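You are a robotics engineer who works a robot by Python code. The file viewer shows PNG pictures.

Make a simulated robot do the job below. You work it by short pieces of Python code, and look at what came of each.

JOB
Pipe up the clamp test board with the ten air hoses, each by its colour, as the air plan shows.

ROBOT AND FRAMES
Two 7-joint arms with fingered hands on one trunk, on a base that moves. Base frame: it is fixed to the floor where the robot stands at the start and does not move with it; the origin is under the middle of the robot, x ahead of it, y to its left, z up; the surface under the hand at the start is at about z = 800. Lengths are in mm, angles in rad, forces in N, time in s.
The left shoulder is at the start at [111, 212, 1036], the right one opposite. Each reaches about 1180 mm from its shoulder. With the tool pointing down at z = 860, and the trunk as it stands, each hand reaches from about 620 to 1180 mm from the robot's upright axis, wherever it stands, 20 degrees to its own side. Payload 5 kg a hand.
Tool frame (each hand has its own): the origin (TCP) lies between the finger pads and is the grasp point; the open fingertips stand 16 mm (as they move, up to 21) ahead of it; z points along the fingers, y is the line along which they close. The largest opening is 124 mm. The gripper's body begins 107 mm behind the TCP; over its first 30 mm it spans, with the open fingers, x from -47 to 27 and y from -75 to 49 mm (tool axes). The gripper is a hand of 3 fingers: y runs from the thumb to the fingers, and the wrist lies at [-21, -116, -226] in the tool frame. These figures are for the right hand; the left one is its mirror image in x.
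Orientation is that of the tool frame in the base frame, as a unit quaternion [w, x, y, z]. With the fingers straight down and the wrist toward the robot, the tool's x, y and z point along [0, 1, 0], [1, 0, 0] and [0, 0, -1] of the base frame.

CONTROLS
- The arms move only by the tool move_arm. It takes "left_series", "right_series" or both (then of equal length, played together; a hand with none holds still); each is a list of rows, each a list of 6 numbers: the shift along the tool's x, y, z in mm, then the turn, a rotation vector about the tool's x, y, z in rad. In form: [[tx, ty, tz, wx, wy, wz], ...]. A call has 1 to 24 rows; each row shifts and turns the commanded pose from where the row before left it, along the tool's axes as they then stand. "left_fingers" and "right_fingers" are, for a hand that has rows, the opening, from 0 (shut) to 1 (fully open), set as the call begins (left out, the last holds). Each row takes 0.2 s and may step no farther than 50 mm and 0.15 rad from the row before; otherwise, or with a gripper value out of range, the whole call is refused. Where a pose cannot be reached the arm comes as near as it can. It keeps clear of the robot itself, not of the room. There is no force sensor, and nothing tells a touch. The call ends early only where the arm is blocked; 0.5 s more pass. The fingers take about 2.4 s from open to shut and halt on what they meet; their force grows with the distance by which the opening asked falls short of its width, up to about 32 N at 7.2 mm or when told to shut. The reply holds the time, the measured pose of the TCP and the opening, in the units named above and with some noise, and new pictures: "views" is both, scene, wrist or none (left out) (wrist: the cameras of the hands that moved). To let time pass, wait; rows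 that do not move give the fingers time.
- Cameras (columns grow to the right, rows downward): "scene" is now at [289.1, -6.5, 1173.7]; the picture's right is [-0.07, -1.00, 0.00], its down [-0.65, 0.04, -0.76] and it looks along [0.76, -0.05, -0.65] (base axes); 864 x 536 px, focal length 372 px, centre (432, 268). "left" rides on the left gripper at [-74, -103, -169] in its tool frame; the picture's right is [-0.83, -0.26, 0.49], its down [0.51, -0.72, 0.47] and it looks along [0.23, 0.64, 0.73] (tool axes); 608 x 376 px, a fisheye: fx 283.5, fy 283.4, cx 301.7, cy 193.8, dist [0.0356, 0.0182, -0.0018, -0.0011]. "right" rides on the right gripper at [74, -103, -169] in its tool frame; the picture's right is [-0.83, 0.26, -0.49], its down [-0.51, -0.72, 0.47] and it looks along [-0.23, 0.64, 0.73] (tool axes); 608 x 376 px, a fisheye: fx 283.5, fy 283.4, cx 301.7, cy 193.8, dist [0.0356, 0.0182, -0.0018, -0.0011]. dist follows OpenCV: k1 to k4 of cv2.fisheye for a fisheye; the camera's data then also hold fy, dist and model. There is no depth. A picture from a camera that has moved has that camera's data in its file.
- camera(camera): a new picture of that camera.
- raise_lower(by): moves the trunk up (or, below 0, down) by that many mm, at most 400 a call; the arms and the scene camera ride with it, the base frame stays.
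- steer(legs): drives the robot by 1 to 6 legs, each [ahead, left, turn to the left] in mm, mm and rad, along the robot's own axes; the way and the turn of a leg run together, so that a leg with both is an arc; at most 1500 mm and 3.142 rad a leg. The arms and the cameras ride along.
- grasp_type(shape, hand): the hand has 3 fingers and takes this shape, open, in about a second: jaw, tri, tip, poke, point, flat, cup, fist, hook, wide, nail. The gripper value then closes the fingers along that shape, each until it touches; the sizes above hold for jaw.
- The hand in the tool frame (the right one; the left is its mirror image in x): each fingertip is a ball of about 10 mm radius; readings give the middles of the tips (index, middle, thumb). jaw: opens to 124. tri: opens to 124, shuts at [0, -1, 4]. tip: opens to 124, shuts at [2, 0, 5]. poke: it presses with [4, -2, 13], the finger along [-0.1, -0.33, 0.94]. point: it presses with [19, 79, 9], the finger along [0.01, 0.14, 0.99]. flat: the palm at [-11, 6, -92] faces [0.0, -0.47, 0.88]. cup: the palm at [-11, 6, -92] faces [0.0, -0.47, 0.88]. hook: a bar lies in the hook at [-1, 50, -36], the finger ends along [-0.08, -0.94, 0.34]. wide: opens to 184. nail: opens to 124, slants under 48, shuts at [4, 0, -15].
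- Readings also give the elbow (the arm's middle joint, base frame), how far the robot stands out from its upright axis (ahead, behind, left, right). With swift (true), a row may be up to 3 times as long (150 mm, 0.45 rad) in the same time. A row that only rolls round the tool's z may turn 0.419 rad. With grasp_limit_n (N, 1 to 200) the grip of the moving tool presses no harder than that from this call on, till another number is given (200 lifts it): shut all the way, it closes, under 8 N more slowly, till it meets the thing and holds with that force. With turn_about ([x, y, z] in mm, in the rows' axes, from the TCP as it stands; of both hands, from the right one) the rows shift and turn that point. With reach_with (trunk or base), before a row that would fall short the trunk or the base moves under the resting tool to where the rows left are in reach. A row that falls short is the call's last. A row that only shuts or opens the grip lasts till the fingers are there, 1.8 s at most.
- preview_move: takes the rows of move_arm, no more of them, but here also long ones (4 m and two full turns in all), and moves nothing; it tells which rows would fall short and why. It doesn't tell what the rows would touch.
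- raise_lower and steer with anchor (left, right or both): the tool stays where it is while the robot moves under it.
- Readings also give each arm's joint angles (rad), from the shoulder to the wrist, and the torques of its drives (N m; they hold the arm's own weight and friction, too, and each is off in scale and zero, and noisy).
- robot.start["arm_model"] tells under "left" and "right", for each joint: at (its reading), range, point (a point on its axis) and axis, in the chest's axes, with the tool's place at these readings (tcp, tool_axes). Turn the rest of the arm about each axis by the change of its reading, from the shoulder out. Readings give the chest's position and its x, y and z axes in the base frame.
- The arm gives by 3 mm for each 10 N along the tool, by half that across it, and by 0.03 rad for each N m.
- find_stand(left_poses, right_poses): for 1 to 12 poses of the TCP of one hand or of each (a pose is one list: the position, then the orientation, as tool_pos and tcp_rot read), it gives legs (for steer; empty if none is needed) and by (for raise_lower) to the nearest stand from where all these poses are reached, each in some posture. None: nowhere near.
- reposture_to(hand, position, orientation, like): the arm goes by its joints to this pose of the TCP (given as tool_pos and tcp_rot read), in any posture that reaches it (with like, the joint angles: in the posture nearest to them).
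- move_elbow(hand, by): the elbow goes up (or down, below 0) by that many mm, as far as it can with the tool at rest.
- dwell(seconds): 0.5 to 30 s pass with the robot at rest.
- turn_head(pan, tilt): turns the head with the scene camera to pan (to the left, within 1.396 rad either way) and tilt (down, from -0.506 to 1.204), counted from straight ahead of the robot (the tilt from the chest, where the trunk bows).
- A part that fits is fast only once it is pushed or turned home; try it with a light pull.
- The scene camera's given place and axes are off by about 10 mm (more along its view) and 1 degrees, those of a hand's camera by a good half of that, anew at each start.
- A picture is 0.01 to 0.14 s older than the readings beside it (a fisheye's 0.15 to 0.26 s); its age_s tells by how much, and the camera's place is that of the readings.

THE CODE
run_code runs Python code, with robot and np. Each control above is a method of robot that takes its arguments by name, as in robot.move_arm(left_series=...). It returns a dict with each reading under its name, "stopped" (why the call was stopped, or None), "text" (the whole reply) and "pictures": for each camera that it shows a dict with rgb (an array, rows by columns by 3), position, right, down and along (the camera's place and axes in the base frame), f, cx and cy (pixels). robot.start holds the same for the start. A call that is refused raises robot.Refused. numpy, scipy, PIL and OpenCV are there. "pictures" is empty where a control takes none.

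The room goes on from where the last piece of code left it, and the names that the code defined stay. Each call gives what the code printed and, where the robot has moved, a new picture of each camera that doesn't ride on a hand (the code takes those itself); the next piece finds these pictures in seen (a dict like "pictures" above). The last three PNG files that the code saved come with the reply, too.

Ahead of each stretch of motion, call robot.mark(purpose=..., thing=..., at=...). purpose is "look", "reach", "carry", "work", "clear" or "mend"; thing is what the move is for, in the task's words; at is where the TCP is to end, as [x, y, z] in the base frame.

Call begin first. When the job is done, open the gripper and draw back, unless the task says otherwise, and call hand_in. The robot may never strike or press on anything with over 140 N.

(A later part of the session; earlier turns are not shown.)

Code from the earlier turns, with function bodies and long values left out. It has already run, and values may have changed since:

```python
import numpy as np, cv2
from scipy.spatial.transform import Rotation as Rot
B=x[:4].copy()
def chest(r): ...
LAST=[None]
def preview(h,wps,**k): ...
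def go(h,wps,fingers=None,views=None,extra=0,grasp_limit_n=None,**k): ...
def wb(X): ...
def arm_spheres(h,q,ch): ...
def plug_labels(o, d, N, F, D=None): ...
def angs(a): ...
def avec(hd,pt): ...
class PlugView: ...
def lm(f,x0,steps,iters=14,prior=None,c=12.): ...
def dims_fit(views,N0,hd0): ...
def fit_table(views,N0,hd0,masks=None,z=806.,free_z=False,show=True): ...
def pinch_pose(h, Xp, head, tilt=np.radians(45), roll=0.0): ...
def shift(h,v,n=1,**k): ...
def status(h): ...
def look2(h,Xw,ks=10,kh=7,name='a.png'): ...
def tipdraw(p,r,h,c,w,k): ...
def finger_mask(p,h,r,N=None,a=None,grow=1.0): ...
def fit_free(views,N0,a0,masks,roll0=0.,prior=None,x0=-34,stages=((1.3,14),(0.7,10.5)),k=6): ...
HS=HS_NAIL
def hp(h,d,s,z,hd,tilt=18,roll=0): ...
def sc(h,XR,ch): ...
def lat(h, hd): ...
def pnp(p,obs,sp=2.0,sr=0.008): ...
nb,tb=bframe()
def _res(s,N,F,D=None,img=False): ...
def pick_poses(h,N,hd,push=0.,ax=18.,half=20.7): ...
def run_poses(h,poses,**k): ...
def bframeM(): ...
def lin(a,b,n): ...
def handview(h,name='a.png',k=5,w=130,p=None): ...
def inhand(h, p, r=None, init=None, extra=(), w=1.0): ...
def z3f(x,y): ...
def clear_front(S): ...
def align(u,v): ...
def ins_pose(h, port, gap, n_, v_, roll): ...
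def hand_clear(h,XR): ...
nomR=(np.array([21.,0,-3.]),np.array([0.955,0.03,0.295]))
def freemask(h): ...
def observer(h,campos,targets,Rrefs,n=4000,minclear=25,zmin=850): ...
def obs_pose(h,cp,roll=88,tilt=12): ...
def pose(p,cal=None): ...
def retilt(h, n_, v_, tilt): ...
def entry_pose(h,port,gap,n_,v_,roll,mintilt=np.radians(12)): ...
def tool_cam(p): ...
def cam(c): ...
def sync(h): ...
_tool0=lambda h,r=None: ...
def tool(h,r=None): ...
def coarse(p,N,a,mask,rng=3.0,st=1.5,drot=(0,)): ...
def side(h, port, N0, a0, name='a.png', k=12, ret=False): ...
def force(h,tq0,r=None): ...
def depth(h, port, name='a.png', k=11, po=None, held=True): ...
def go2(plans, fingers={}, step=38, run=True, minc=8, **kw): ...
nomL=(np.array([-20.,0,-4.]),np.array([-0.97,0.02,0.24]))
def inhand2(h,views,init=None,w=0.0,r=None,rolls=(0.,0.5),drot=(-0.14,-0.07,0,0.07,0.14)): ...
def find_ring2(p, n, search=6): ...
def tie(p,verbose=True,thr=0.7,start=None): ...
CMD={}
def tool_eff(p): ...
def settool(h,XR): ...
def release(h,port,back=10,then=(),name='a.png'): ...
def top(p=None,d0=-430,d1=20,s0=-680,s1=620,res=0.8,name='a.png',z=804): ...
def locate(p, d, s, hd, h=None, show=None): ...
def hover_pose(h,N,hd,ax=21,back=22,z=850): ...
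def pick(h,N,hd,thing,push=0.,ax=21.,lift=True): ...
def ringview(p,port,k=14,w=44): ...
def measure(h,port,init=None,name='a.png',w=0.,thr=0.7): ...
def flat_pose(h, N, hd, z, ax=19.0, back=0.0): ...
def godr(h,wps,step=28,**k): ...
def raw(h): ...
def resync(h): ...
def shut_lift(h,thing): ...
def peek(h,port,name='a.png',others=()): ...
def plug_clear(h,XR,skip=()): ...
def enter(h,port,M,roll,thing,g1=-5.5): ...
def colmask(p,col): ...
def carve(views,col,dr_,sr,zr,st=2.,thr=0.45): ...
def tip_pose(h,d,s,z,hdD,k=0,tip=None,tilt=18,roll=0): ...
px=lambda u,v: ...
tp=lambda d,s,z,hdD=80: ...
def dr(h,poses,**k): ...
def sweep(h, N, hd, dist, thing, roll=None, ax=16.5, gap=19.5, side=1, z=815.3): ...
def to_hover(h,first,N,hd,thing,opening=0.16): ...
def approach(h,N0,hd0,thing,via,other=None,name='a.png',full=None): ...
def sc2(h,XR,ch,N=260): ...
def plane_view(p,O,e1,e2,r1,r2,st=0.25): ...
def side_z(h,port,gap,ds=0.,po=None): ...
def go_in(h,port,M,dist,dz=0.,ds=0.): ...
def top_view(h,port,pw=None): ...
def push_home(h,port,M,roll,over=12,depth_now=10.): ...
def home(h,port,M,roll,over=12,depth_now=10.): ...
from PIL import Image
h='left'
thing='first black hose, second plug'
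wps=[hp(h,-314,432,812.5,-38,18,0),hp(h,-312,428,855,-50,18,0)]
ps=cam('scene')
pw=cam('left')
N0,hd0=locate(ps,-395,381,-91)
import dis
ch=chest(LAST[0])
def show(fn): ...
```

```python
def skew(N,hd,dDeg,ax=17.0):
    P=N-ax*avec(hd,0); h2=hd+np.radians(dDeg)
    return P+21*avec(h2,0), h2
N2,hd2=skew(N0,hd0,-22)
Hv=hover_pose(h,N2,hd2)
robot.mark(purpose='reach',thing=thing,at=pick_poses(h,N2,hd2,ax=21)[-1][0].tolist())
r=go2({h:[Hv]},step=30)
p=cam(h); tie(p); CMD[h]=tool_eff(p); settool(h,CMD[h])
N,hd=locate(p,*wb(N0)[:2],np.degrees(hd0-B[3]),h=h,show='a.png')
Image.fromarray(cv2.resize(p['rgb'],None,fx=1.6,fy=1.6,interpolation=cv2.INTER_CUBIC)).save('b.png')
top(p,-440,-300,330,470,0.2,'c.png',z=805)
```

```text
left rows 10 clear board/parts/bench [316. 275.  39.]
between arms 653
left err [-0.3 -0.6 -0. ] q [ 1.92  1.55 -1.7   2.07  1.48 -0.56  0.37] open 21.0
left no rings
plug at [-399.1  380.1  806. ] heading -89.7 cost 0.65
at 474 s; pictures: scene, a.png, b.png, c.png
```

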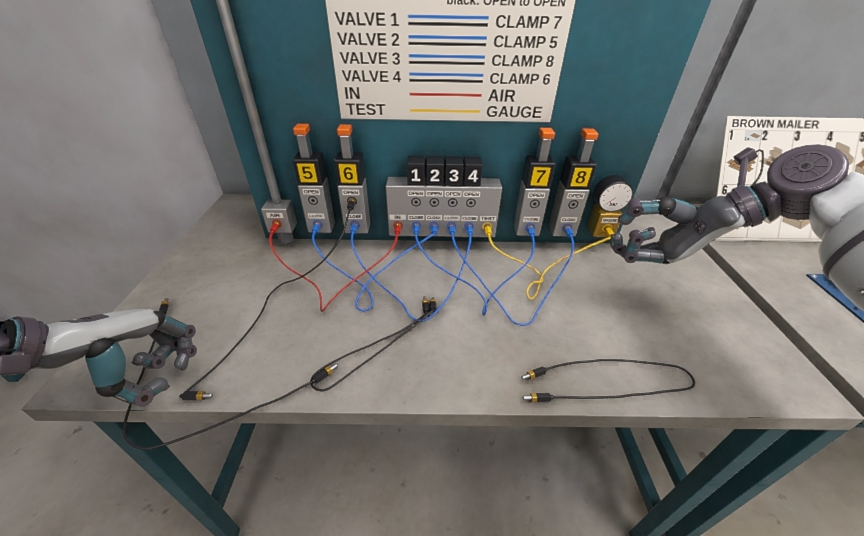

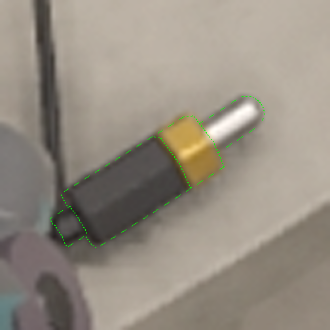

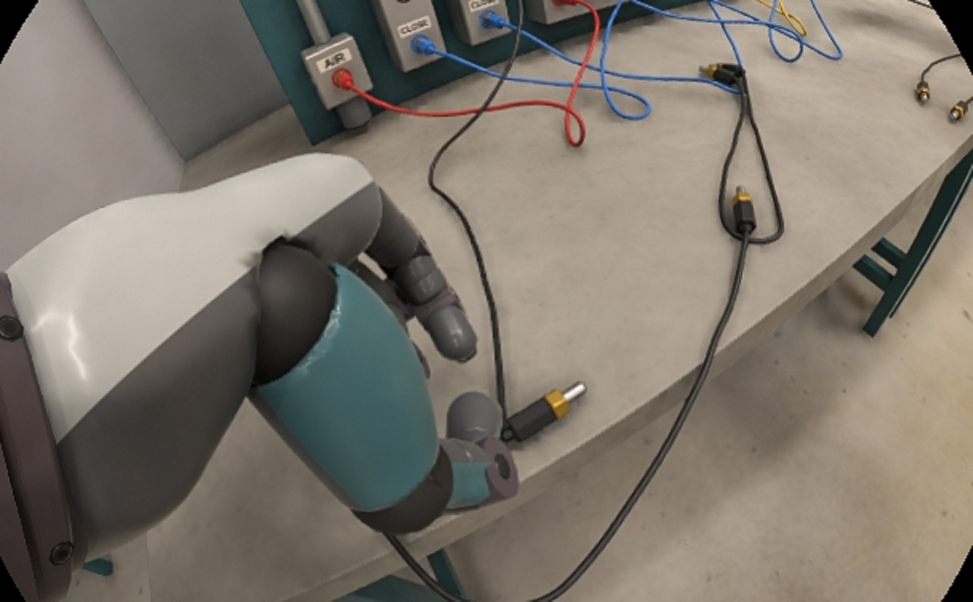

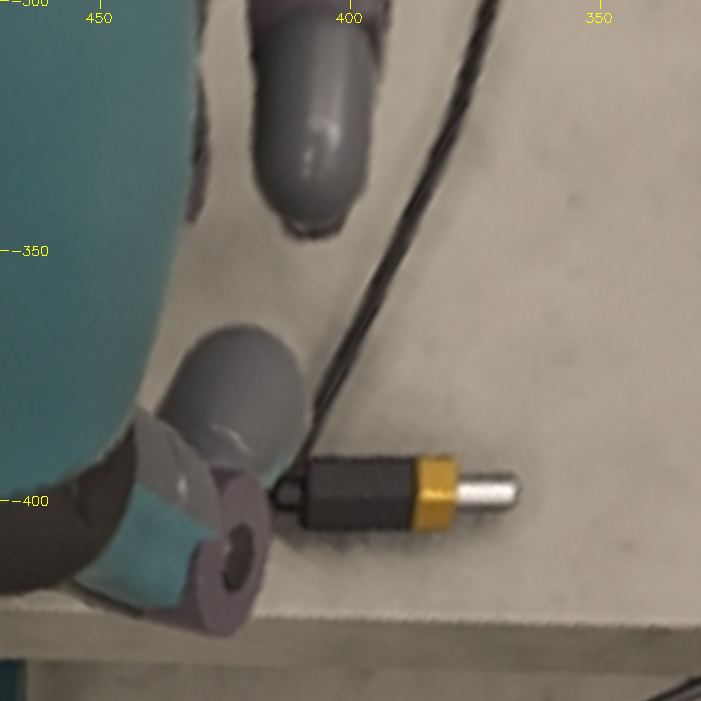

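```python
N2,hd2=skew(N,hd,-21,ax=17.0)
r=pick(h,N2,hd2,thing)
handview(h)
```

```text
shut: open 8.5 tips [-6.5, 12.2, -15.6] [-2.8, -16.2, -17.6]
lifted: open 4.9
at 478 s; pictures: scene, a.png
```

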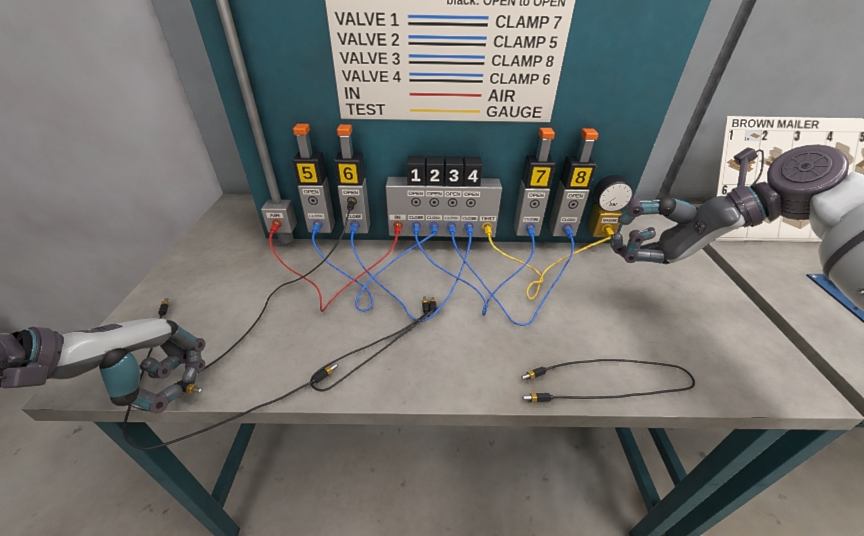

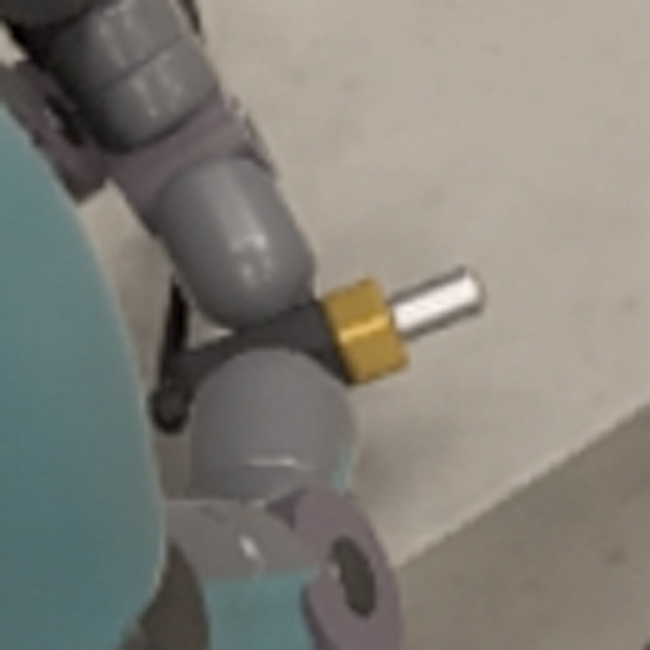

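```python
port='4O'; roll=np.radians(-43)
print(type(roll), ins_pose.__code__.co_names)
show(ins_pose); show(hp); show(entry_pose); show(push_home)
```

```text
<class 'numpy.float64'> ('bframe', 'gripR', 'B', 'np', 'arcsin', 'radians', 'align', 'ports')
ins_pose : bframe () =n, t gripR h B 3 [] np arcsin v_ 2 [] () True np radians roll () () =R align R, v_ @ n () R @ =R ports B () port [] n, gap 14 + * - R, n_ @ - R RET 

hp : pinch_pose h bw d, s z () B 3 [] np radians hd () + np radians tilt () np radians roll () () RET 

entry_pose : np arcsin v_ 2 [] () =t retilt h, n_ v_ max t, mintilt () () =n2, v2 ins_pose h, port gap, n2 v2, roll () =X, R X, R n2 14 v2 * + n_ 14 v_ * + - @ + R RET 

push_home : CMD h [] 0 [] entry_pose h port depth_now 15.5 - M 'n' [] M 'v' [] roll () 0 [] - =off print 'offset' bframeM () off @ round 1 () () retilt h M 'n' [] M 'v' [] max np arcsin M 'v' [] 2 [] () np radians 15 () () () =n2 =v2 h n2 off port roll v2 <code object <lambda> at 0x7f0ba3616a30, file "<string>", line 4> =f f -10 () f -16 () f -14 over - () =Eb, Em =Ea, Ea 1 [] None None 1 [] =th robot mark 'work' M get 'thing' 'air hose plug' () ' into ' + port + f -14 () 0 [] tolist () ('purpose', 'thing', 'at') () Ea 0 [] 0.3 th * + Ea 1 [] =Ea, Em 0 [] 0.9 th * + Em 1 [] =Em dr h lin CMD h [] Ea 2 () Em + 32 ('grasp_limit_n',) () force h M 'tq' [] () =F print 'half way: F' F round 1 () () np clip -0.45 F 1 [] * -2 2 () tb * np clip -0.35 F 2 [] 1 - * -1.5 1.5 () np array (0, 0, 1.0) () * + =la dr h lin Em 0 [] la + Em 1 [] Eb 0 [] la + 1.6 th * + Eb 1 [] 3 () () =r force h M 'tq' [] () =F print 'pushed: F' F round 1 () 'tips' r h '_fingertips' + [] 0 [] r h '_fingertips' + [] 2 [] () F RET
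at 478 s; pictures: none, as the robot has not moved
```

```python
port='4O'; roll=-43
E=ins_pose(h,port,28,*nomL,roll)
print(hand_clear(h,ins_pose(h,port,0,*nomL,roll)), plug_clear(h,ins_pose(h,port,0,*nomL,roll)))
robot.mark(purpose='carry',thing=thing+' to valve 4 OPEN',at=E[0].tolist())
r=go2({h:[hp(h,-390,320,905,-85,18,0),hp(h,-365,130,940,-45,18,-15),hp(h,-270,-30,950,-12,18,-35),hp(h,-140,-60,945,0,18,-43),E]},grasp_limit_n=15)
if r: M=measure(h,port)
```

```text
[ 30.  19. 110.] {'3C': 28.2, '2C': 35.8}
left rows 23 clear board/parts/bench [58. 47. 42.]
between arms 197
left err [1.3 0.4 0.2] q [ 1.99  0.23 -1.37  1.14  1.29 -1.47  2.6 ] open 3.7
in hand: nut [-20.6  -1.   -4.1] axis [-0.98 -0.03  0.2 ] seat [-4.5 -0.5 -7.3] roll 11 cost 4.40 | yaw 0.0 pitch 3.6 | one-view tip off [-0.1 -0.2 -0.7]
  rings ['1O', '2O', '3O', '4O'] 4 tip from 4O [-25.5  -1.2   1.8]
at 483 s; pictures: scene, a.png
```

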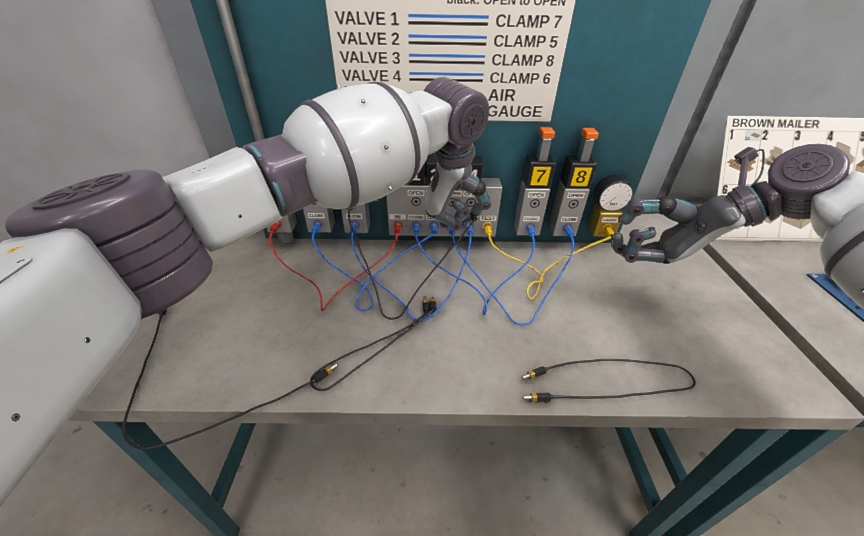

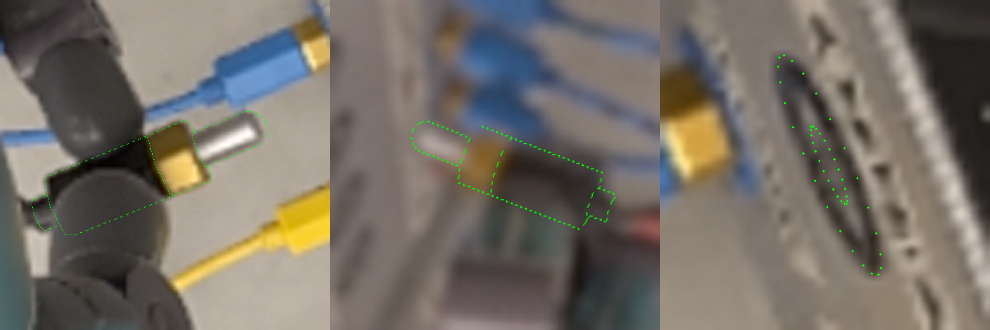

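```python
def near(h,port,M,roll,thing,gap=8):
    M['thing']=thing
    E=entry_pose(h,port,gap,M['n'],M['v'],roll)
    robot.mark(purpose='carry',thing=thing+' into '+port,at=entry_pose(h,port,-6,M['n'],M['v'],roll)[0].tolist())
    k=max(2,int(np.ceil(Rot.from_matrix(CMD[h][1].T@E[1]).magnitude()/0.09)),int(np.ceil(np.linalg.norm(E[0]-CMD[h][0])/14)))
    dr(h,lin(CMD[h],E,k))
    zn,zs,g,i1=side_z(h,port,gap)
    i2,pw=top_view(h,port)
    Image.fromarray(np.vstack([i1,i2])).save('a.png')
    return zn,zs,g
near(h,port,M,roll,thing)
```

```text
side view: nut z 1.2, stem z 2.0, gap 7.8 tied
at 484 s; pictures: scene, a.png
```

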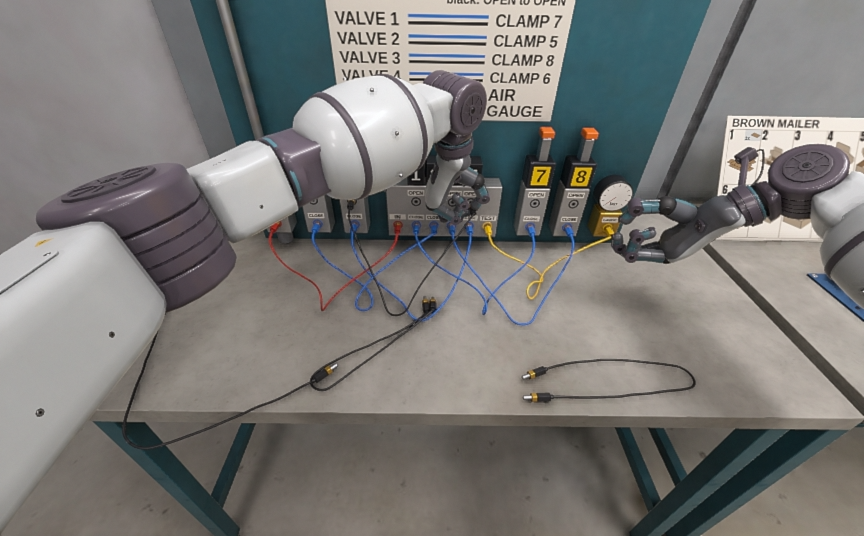

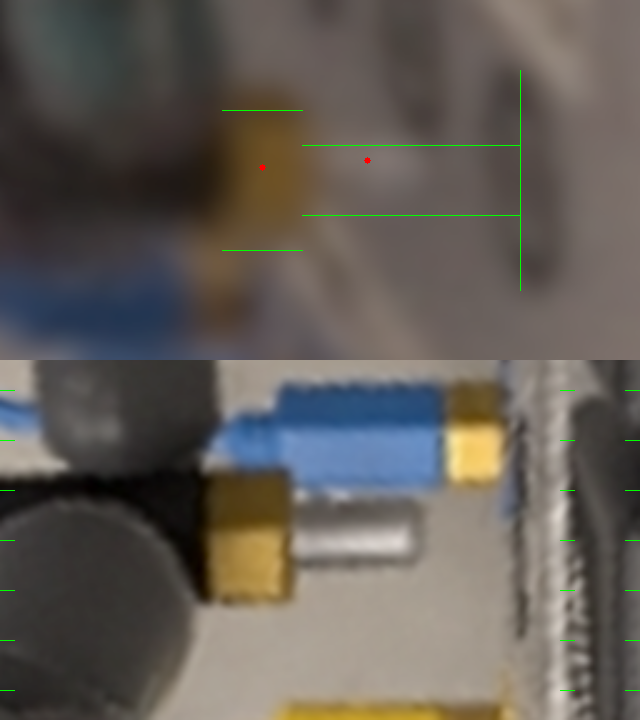

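```python
F,d=go_in(h,port,M,14.5,dz=-1.2,ds=0.3)
print(F,d)
```

```text
entered: F [ 2.9  0.1 -0.5]
  depth: nut 9.5 mm before the face, pitch 0, cost 1.24
[ 2.92  0.05 -0.51] 9.5
at 485 s; pictures: scene, a.png
```

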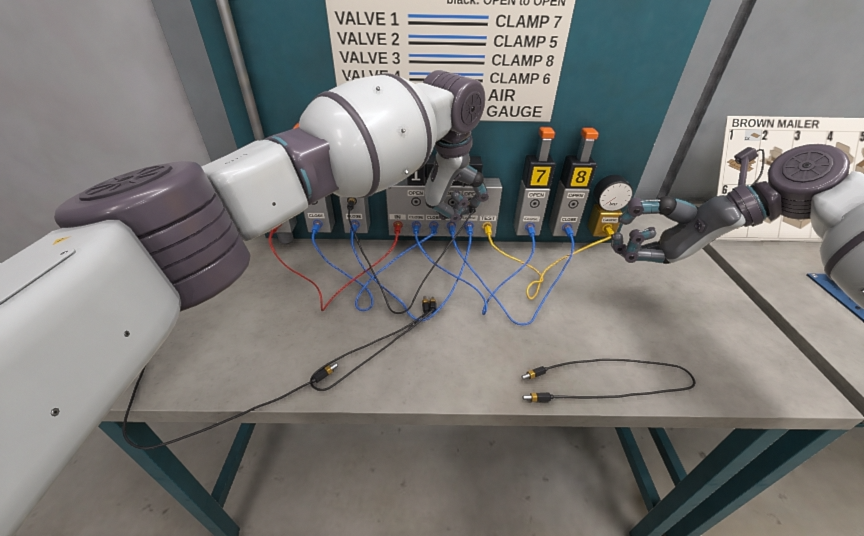

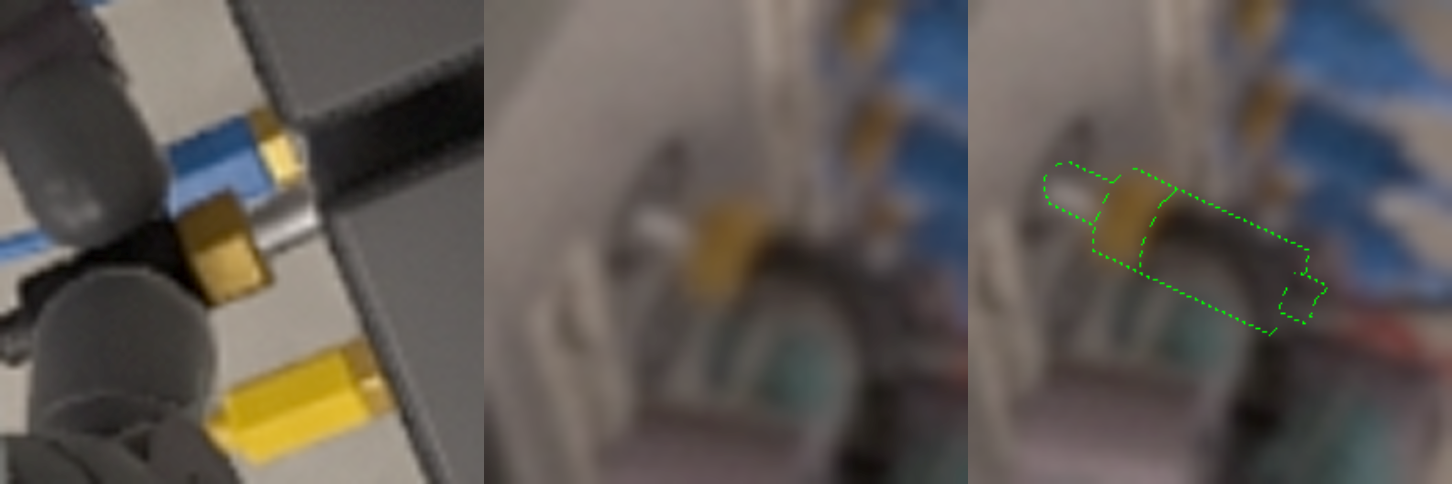

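```python
F,d=home(h,port,M,roll,over=12,depth_now=9.5)
```

```text
offset [ 0.5  0.3 -1.2]
half way: F [12.3  0.3  1.3]
pushed: F [22. -3.  2.] tips [-5.5, 12.6, -12.6] [-0.4, -12.9, -17.0]
  depth: nut 3.5 mm before the face, pitch 0, cost 1.43
at 488 s; pictures: scene, a.png
```

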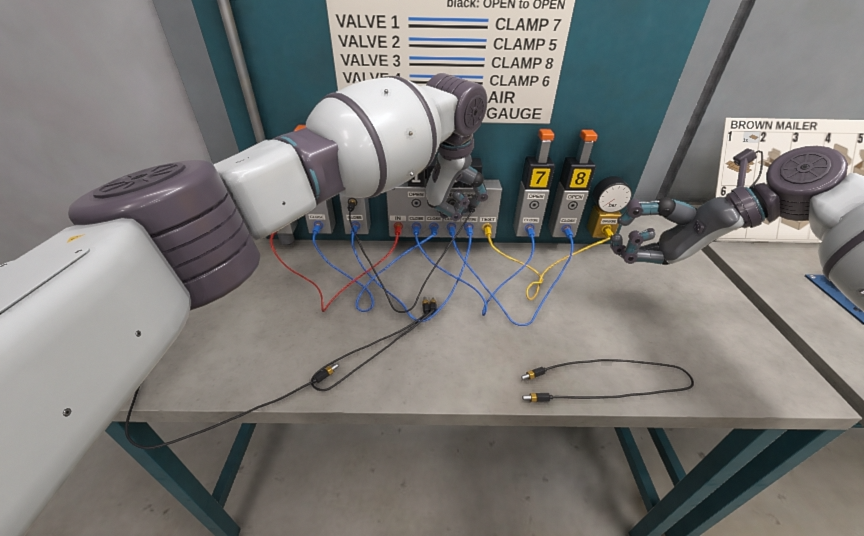

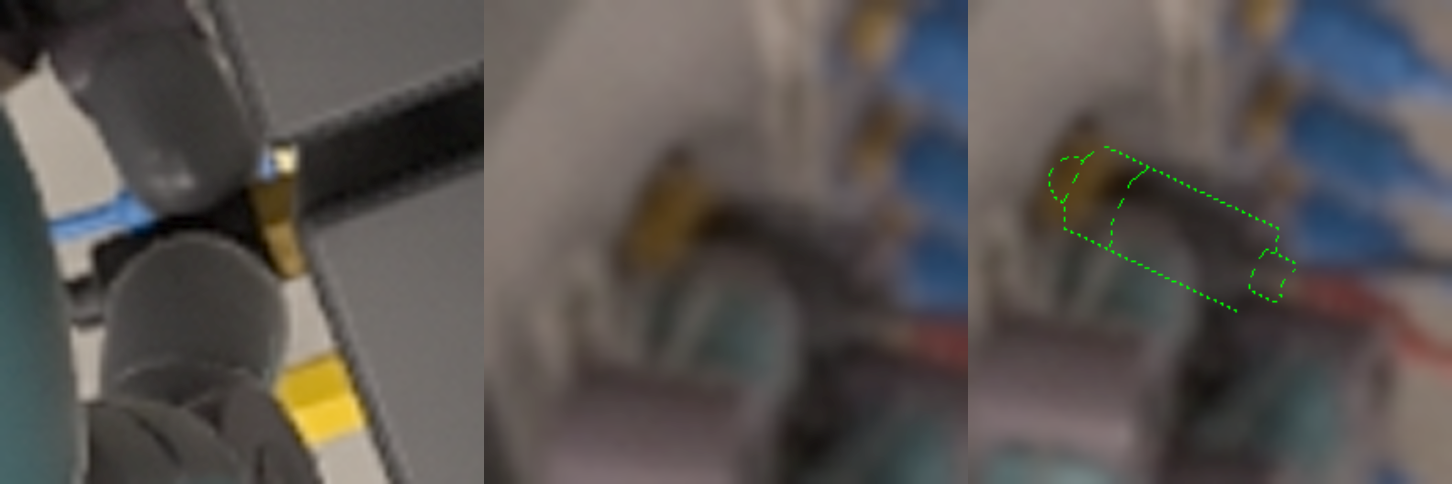

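```python
release(h,port,back=10.5)
```

```text
unloaded F [-3.7 -0.8  0.3] opened 20.8
  depth: nut 0.5 mm before the face, pitch -3, cost 1.68
  depth: nut 1.0 mm before the face, pitch -3, cost 1.89
at 491 s; pictures: scene, a.png
```

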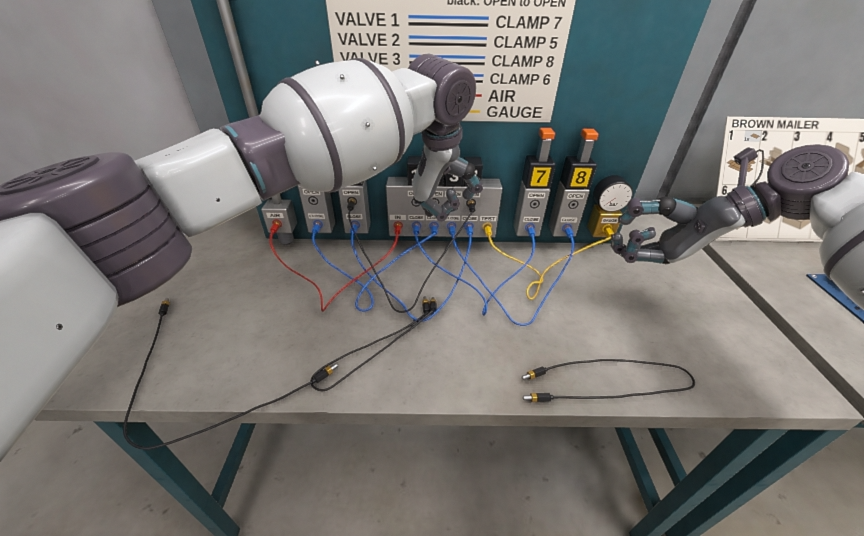

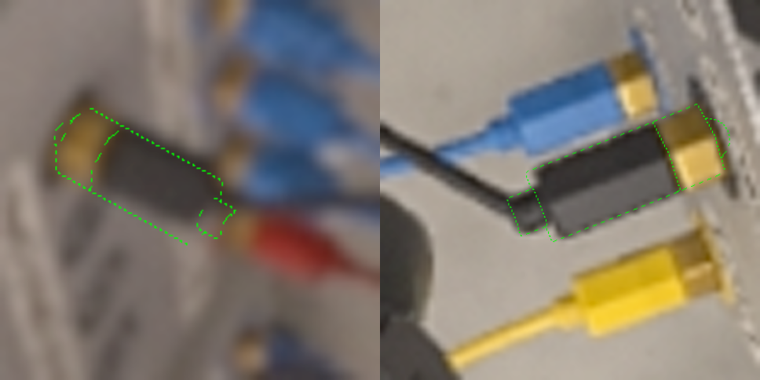

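```python
CMD[h]=LAST[0][h+'_raw']; settool(h,CMD[h])
ps=cam('scene'); tie(ps)
G1,hG1=locate(ps,-350,-140,112); G2,hG2=locate(ps,-392,-135,90)
top(ps,-440,-250,-450,-80,0.35,'a.png')
show(sweep); show(to_hover); show(tip_pose); show(hand_clear); show(plug_clear); show(arm_spheres)
ch=chest(LAST[0])
for hdD in (70,90,100,112,122,135):
    print(hdD, sc2('right',hp('right',-342,-159,812,hdD,18,0),ch), sc2('right',hp('right',-315,-150,812,hdD,18,0),ch))
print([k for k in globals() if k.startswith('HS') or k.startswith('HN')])
```

```text
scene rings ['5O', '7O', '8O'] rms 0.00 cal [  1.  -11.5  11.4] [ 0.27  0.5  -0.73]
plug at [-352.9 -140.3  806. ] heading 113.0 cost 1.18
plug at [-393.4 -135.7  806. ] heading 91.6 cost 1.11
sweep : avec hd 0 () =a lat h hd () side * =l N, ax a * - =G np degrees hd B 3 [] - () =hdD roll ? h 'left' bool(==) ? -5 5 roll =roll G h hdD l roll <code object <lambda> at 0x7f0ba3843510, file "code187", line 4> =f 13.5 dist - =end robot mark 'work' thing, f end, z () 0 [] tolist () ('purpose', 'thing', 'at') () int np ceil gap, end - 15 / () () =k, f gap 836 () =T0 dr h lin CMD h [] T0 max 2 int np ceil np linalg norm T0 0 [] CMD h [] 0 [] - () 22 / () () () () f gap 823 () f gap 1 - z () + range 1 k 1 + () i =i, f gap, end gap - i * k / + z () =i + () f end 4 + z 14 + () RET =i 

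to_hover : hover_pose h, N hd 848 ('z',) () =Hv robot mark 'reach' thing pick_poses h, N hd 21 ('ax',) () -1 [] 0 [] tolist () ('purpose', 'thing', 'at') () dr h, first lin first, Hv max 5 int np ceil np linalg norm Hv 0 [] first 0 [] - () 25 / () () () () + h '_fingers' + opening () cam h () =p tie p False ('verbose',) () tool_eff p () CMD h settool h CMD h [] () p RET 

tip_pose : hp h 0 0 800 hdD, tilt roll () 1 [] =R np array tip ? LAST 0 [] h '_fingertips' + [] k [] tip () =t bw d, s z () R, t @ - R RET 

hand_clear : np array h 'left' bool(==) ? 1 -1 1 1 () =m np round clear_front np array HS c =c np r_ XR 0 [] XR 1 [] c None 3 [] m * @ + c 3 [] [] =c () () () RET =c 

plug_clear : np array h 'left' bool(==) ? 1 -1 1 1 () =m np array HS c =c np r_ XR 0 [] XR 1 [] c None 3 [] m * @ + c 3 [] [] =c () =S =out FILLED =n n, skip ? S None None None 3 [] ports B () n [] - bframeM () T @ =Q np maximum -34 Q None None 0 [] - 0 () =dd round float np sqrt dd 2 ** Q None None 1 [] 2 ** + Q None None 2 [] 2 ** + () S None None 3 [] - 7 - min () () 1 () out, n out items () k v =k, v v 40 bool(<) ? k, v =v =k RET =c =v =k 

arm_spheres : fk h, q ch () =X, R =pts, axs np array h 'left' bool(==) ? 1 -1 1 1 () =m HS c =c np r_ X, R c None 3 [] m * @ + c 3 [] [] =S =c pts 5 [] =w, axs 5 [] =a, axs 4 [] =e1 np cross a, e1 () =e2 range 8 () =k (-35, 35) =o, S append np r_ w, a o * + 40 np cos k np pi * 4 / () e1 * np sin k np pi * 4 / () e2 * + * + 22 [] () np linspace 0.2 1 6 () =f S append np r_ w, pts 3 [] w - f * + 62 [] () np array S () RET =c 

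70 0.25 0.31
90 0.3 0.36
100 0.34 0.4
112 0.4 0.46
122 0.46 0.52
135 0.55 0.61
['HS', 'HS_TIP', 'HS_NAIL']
at 491 s; pictures: a.png
```

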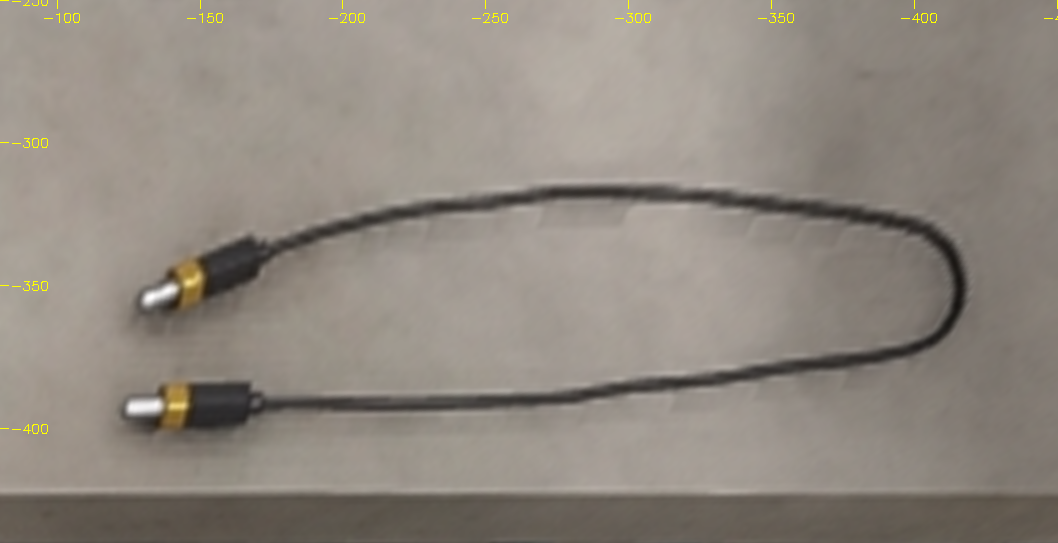

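```python
h='right'
N2,hd2=skew(G1,hG1,15,ax=20)
X,R=pick_poses(h,N2,hd2,ax=21)[-1]
for c in HS:
    P=wb(X+R@np.array(c[:3])); 
    if P[2]-c[3]<850: print(np.round(c), np.round(P), 'bottom',round(P[2]-c[3],1))
rgb=cam('left')['rgb']
Image.fromarray(cv2.resize(rgb,None,fx=2,fy=2,interpolation=cv2.INTER_CUBIC)).save('a.png')
Image.fromarray(cv2.resize(ps['rgb'][130:290,580:800],None,fx=5,fy=5,interpolation=cv2.INTER_CUBIC)).save('b.png')
```

```text
[ -3. -16. -16.  11.] [-353. -172.  809.] bottom 797.6
[ -3. -32. -20.  11.] [-367. -181.  812.] bottom 801.0
[ -2. -48. -24.  14.] [-380. -190.  816.] bottom 801.8
[ -2. -52. -42.  12.] [-381. -197.  833.] bottom 820.9
[ -2. -54. -60.  15.] [-381. -203.  850.] bottom 834.9
[ -6.  12. -14.  10.] [-328. -160.  806.] bottom 796.3
[ -7.  36. -24.  12.] [-306. -151.  816.] bottom 804.0
[ -8.  54. -52.  13.] [-286. -151.  843.] bottom 829.6
[ 14.  -4. -57.  10.] [-346. -163.  853.] bottom 843.0
[ 16.  15. -42.  13.] [-332. -148.  840.] bottom 826.8
[ 18.  42. -50.  13.] [-309. -135.  849.] bottom 835.6
at 491 s; pictures: a.png, b.png
```

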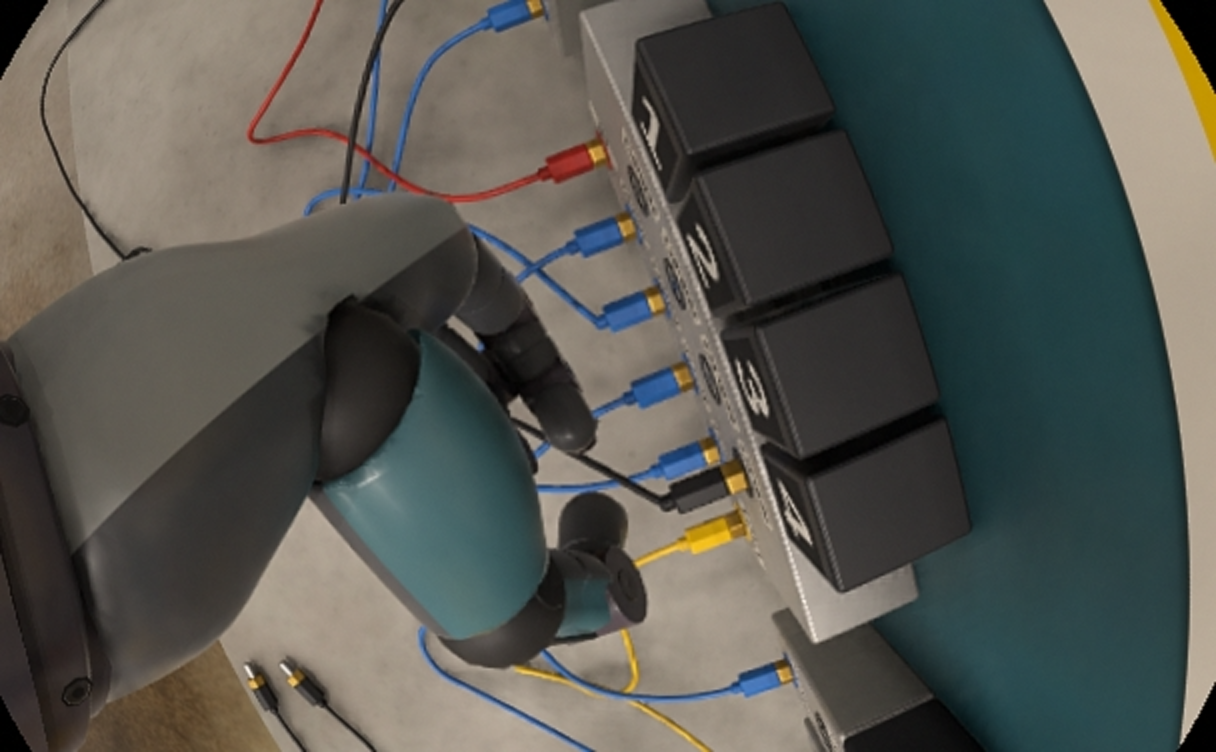

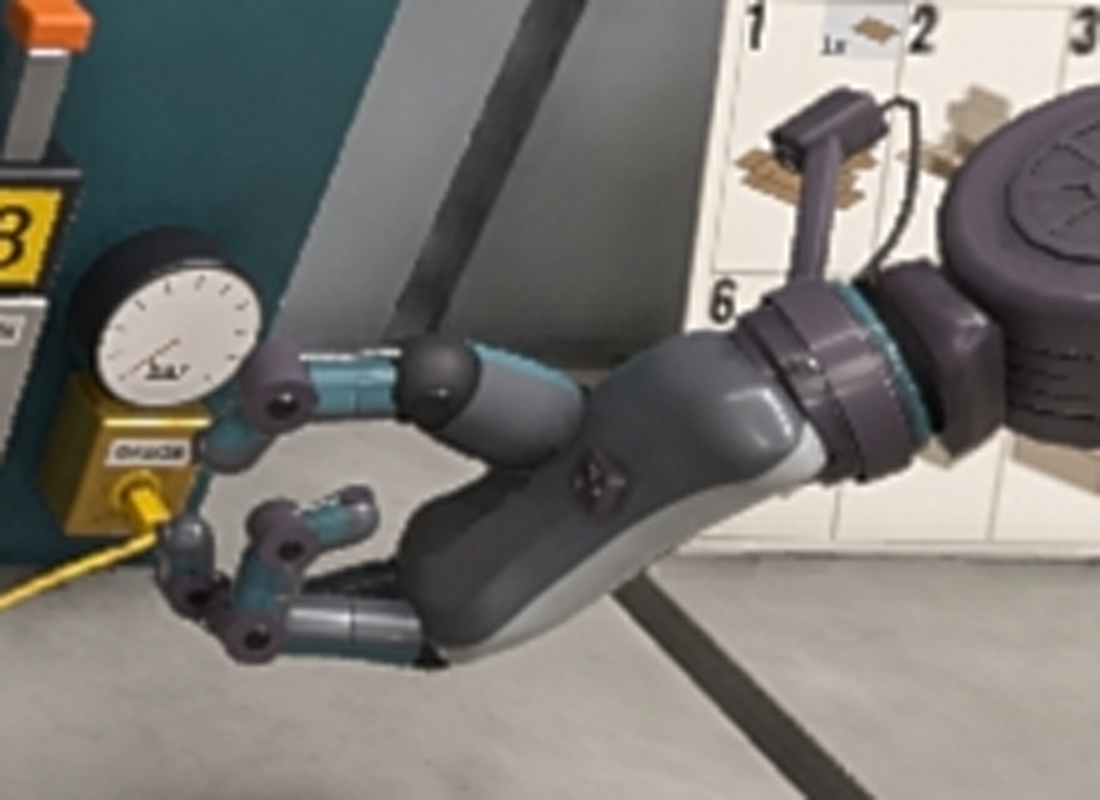

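```python
def lowest(h,XR):
    m=np.array([-1,1,1]) if h=='left' else np.ones(3)
    S=np.array([np.r_[wb(XR[0]+XR[1]@(np.array(c[:3])*m)),c[3]] for c in HS])
    return 'd %.0f..%.0f s %.0f..%.0f zmin %.0f'%((S[:,0]-S[:,3]).min(),(S[:,0]+S[:,3]).max(),(S[:,1]-S[:,3]).min(),(S[:,1]+S[:,3]).max(),(S[:,2]-S[:,3]).min())
for s_ in (120,150,200,400):
    O=obs_pose('left',(-125,s_,1085)); print(s_,lowest('left',O),sc2('left',O,ch))
for rl in (10,20,30,45):
    E=ins_pose('right','8O',0,*nomR,rl); print(rl,hand_clear('right',E),plug_clear('right',E),sc2('right',E,ch))
for rl in (-25,-14,-5):
    E=ins_pose('right','3O',-14,*nomR,rl); print(rl,hand_clear('right',E),plug_clear('right',E),sc2('right',E,ch))
for rl in (-55,-45,-35):
    E=ins_pose('left','3O',-14,*nomL,rl); print('L',rl,hand_clear('left',E),plug_clear('left',E),sc2('left',E,ch))
```

```text
120 d -297..-140 s -53..166 zmin 910 0.63
150 d -297..-140 s -23..196 zmin 910 0.62
200 d -297..-140 s 27..246 zmin 910 0.69
400 d -297..-140 s 227..446 zmin 910 0.84
10 [ 43.  21. 129.] {} 0.55
20 [ 43.  21. 125.] {} 0.65
30 [ 43.  21. 118.] {} 0.67
45 [ 43.  21. 108.] {'GAUGE': 37.1, '8C': 39.7} 0.61
-25 [ 29.   6. 114.] {'4O': 13.8, '2C': 32.9} 0.2
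-14 [ 29.   6. 124.] {'4O': 6.7} 0.21
-5 [ 29.   6. 130.] {'4O': 0.7} 0.39
L -55 [ 16.   5. 102.] {'1C': 22.5, '4O': 23.0, '3C': 33.3, '2C': 21.0} 0.57
L -45 [ 16.   5. 109.] {'1C': 33.5, '4O': 20.0, '2C': 26.9} 0.54
L -35 [ 16.   5. 115.] {'4O': 16.4, '2C': 33.5} 0.5
at 491 s; pictures: none, as the robot has not moved
```

```python
def approach2(h,N0,hd0,thing,via,dDeg=0,ax=20,other=None,fingers={}):
    CMD[h]=LAST[0].get(h+'_raw',tool(h)); settool(h,CMD[h])
    N2,hd2=skew(N0,hd0,dDeg,ax)
    robot.mark(purpose='reach',thing=thing,at=pick_poses(h,N2,hd2,ax=21)[-1][0].tolist())
    pl={h:list(via)+[hover_pose(h,N2,hd2)]}
    if other: pl.update(other)
    r=go2(pl,fingers=fingers)
    if not r: return None,None,None
    p=cam(h); tie(p); CMD[h]=tool_eff(p); settool(h,CMD[h])
    N,hd=locate(p,*wb(N0)[:2],np.degrees(hd0-B[3]),h=h,show='a.png')
    Image.fromarray(cv2.resize(p['rgb'],None,fx=1.6,fy=1.6,interpolation=cv2.INTER_CUBIC)).save('b.png')
    return N,hd,p
h='right'; thing='second black hose, first plug'
N,hd,p=approach2(h,G1,hG1,thing,[hp(h,-290,-290,925,55,18,45)],dDeg=17,ax=20,other={'left':[hp('left',-150,0,1000,0,15,-55),obs_pose('left',(-125,170,1085))]})
```

```text
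left rows 23 clear board/parts/bench [ 59.  52. 110.]
right rows 23 clear board/parts/bench [161. 159.  39.]
between arms 192
right err [-0.8 -2.  -2. ] q [ 1.36  1.12 -0.97  1.99  1.4  -0.89  0.26] open 20.6
left err [ 1.7  1.3 -0.4] q [ 1.62  0.63 -1.    1.62  1.64 -1.06  2.53] open 20.5
right rings ['3O', '7O', '8O'] rms 0.01 cal [-4.1  4.2  3.2] [0.07 0.38 0.76]
plug at [-352.3 -139.8  806. ] heading 112.8 cost 0.39
at 496 s; pictures: scene, a.png, b.png
```

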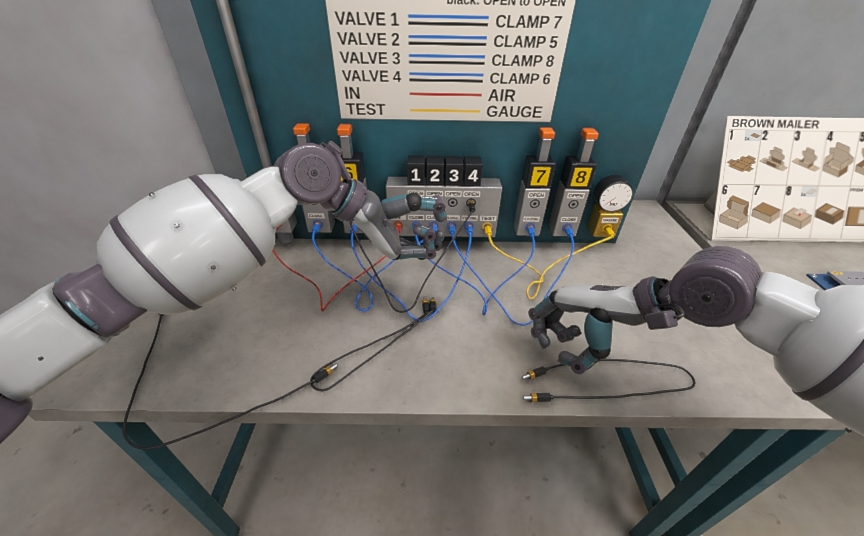

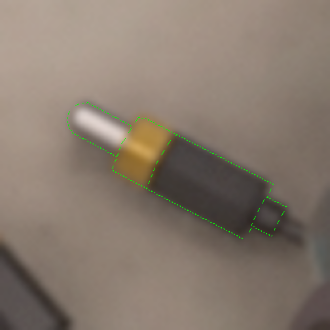

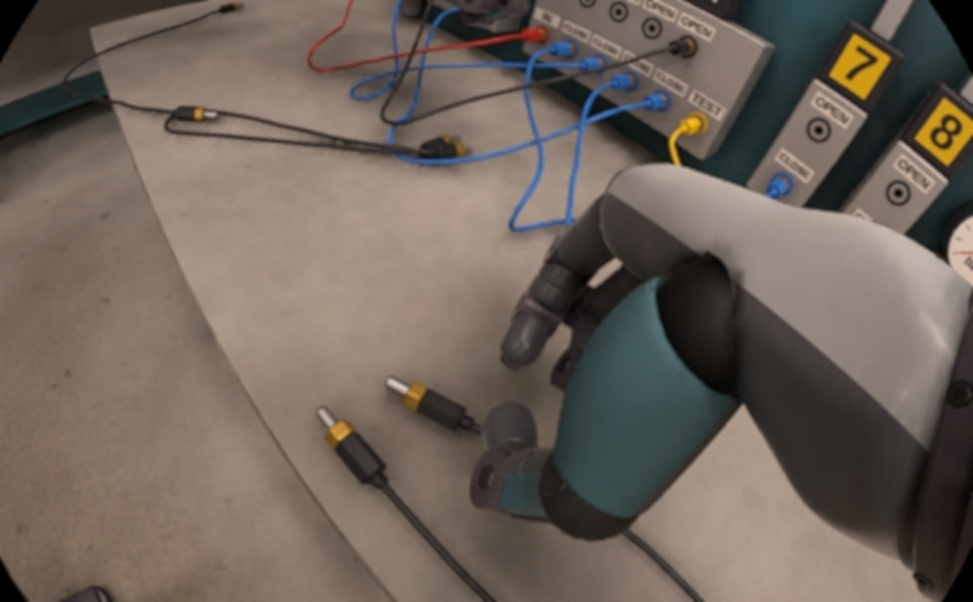

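```python
N2,hd2=skew(N,hd,17,ax=20)
r=pick(h,N2,hd2,thing)
handview(h)
```

```text
shut: open 10.2 tips [5.8, 13.3, -14.8] [3.2, -16.0, -18.2]
lifted: open 7.4
at 500 s; pictures: scene, a.png
```

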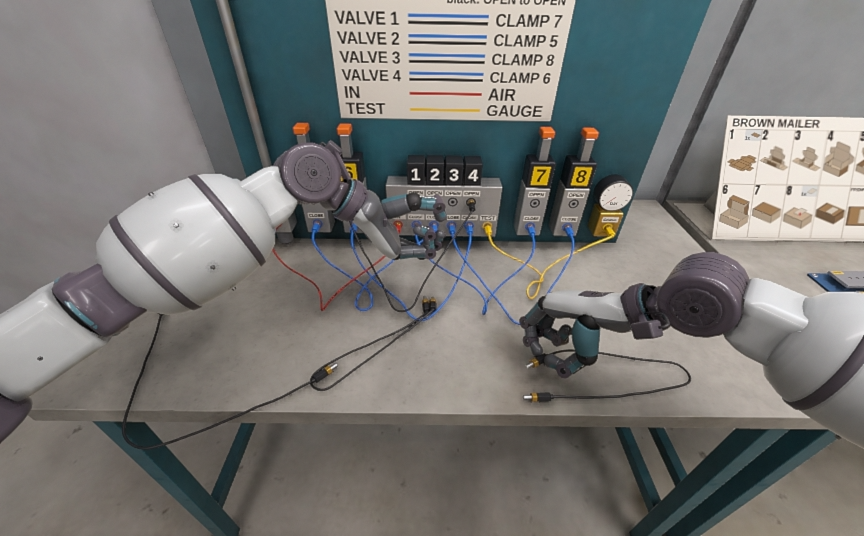

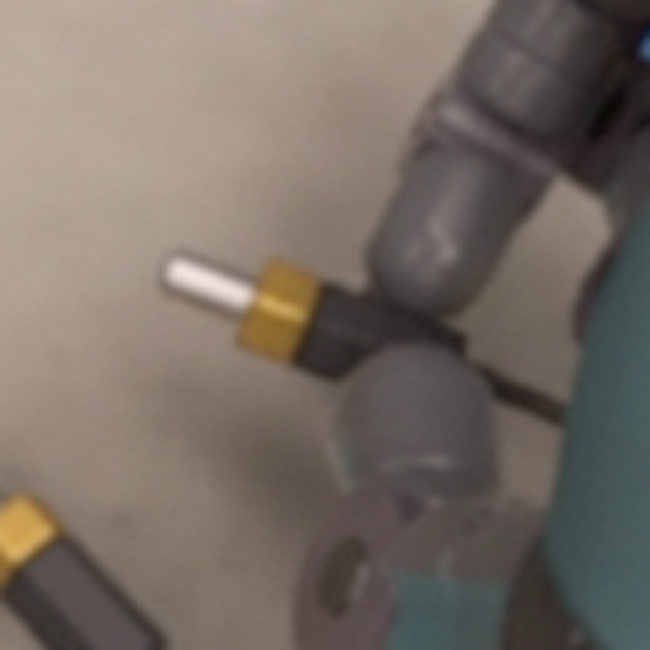

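```python
port='8O'; roll=28
E=ins_pose(h,port,28,*nomR,roll)
robot.mark(purpose='carry',thing=thing+' to clamp 8 OPEN',at=E[0].tolist())
r=go2({h:[hp(h,-290,-195,900,88,18,10),hp(h,-170,-265,940,30,18,24),E]},grasp_limit_n=15)
if r: M=measure(h,port)
```

```text
right rows 19 clear board/parts/bench [71. 49. 40.]
between arms 187
right err [0.8 1.6 3.3] q [ 1.71  0.67 -0.89  1.35  0.87 -1.73  2.15] open 5.1
in hand: nut [ 24.5  -2.3 -10. ] axis [0.96 0.07 0.27] seat [  4.5  -3.9 -15.6] roll 11 cost 6.07 | yaw -3.1 pitch 0.4 | one-view tip off [ 0.2 -0.5 -2.8]
  rings ['7O', '8O'] 5 tip from 8O [-24.6  -2.    9.6]
at 504 s; pictures: scene, a.png
```

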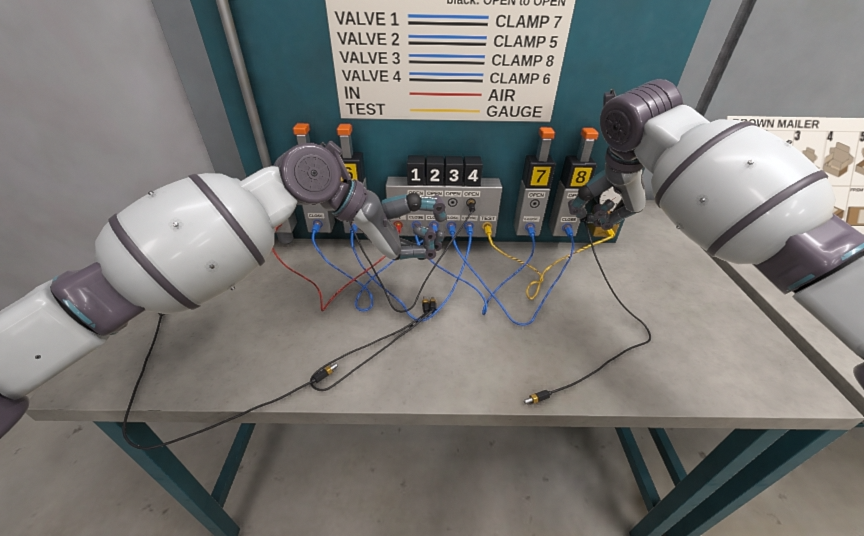

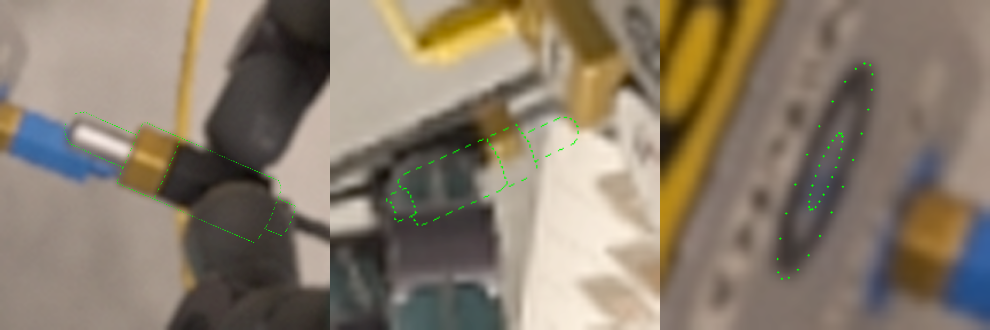

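```python
pw,po=M['views']
zn,zs,g,i1=side_z(h,port,24.6,ds=-2,po=po)
i2,_=top_view(h,port,pw)
Image.fromarray(np.vstack([i1,i2])).save('a.png')
show(inhand2)
```

```text
side view: nut z 3.0, stem z -1.2, gap 23.8 tied
inhand2 : r ? LAST 0 [] =r tool h, r () =X =R h 'left' bool(==) ? -1 1 =sg SEAT h [] =S None =best R X sg <code object seat at 0x7f0ba35c8030, file "<string>", line 4> =seat S seat <code object prior at 0x7f0ba380b5a0, file "<string>", line 6> =prior enumerate views () i v =i, v finger_mask v, h r, i 0 bool(==) ? 0.5 -0.5 ('grow',) () =masks =i =v init ? init np array 4.5 sg * S 'y' [] S 'z' [] () 16 np array np cos 0.22 () sg * 0.0 np sin 0.22 () () * + np array np cos 0.22 () sg * 0.0 np sin 0.22 () () =n0, v0 coarse views 0 [] X R n0 @ + R v0 @ masks 0 [] drot, init ? 4.5 3 ('drot', 'rng') () =N, a rolls =ro fit_free views None 1 [] N, a masks None 1 [] ro prior 3 () ('roll0', 'prior') () =x =C =sd =ims best ? C best 1 [] bool(<) ? x C sd ims =best best =x =C =sd =ims avec x 3 [] x 4 [] () =a seat x None 3 [] a () =q =v =n x None 3 [] 14 a * + =tip1 len views () 1 bool(>) ? pose views 0 [] () 0 [] =o x None 3 [] copy () =N, N 10 a * + =T0 N 26 a * - =B0 views 1 [] =p PlugView p N, a masks 1 [] 0.8 p 'name' [] 'right' bool(==) ? 0.5 0 + 15 -36 19 2 ('mask', 'blur', 'rad', 'x0', 'x1', 'ss') () =pv None =bb np arange -6 6.1 1.0 () =i np arange -3 3.1 1.0 () =j T0 T0 o - np linalg norm T0 o - () / i j + * + =T1 B0 B0 o - np linalg norm B0 o - () / i j - * + =B1 T1 B1 - np linalg norm T1 B1 - () / =a1 T1 10 a1 * - =N1 pv res N1 plug_frame a1 x 5 [] () () =rr np sum np sqrt 1 rr 8 / 2 ** + () () 1.0 j * j * + =c bb ? c bb 0 [] bool(<) ? c N1 a1 =bb fit_free views bb 1 [] bb 2 [] masks x 5 [] prior max w 0.25 () () ((0.7, 11.5),) ('roll0', 'prior', 'stages')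 () =x =C =sd =ims avec x 3 [] x 4 [] () =a seat x None 3 [] a () =q =v =n print 'in hand: nut' n round 1 () 'axis' v round 3 () 'seat' q round 1 () 'roll' round np degrees x 5 [] () () 'cost %.2f' C % '| yaw %.1f pitch %.1f' np degrees x 3 [] B 3 [] - () np degrees x 4 [] () % '| one-view tip off' bframeM () tip1 x None 3 [] - 14 a * - @ round 1 () () n v ims RET =v =i
at 504 s; pictures: a.png
```

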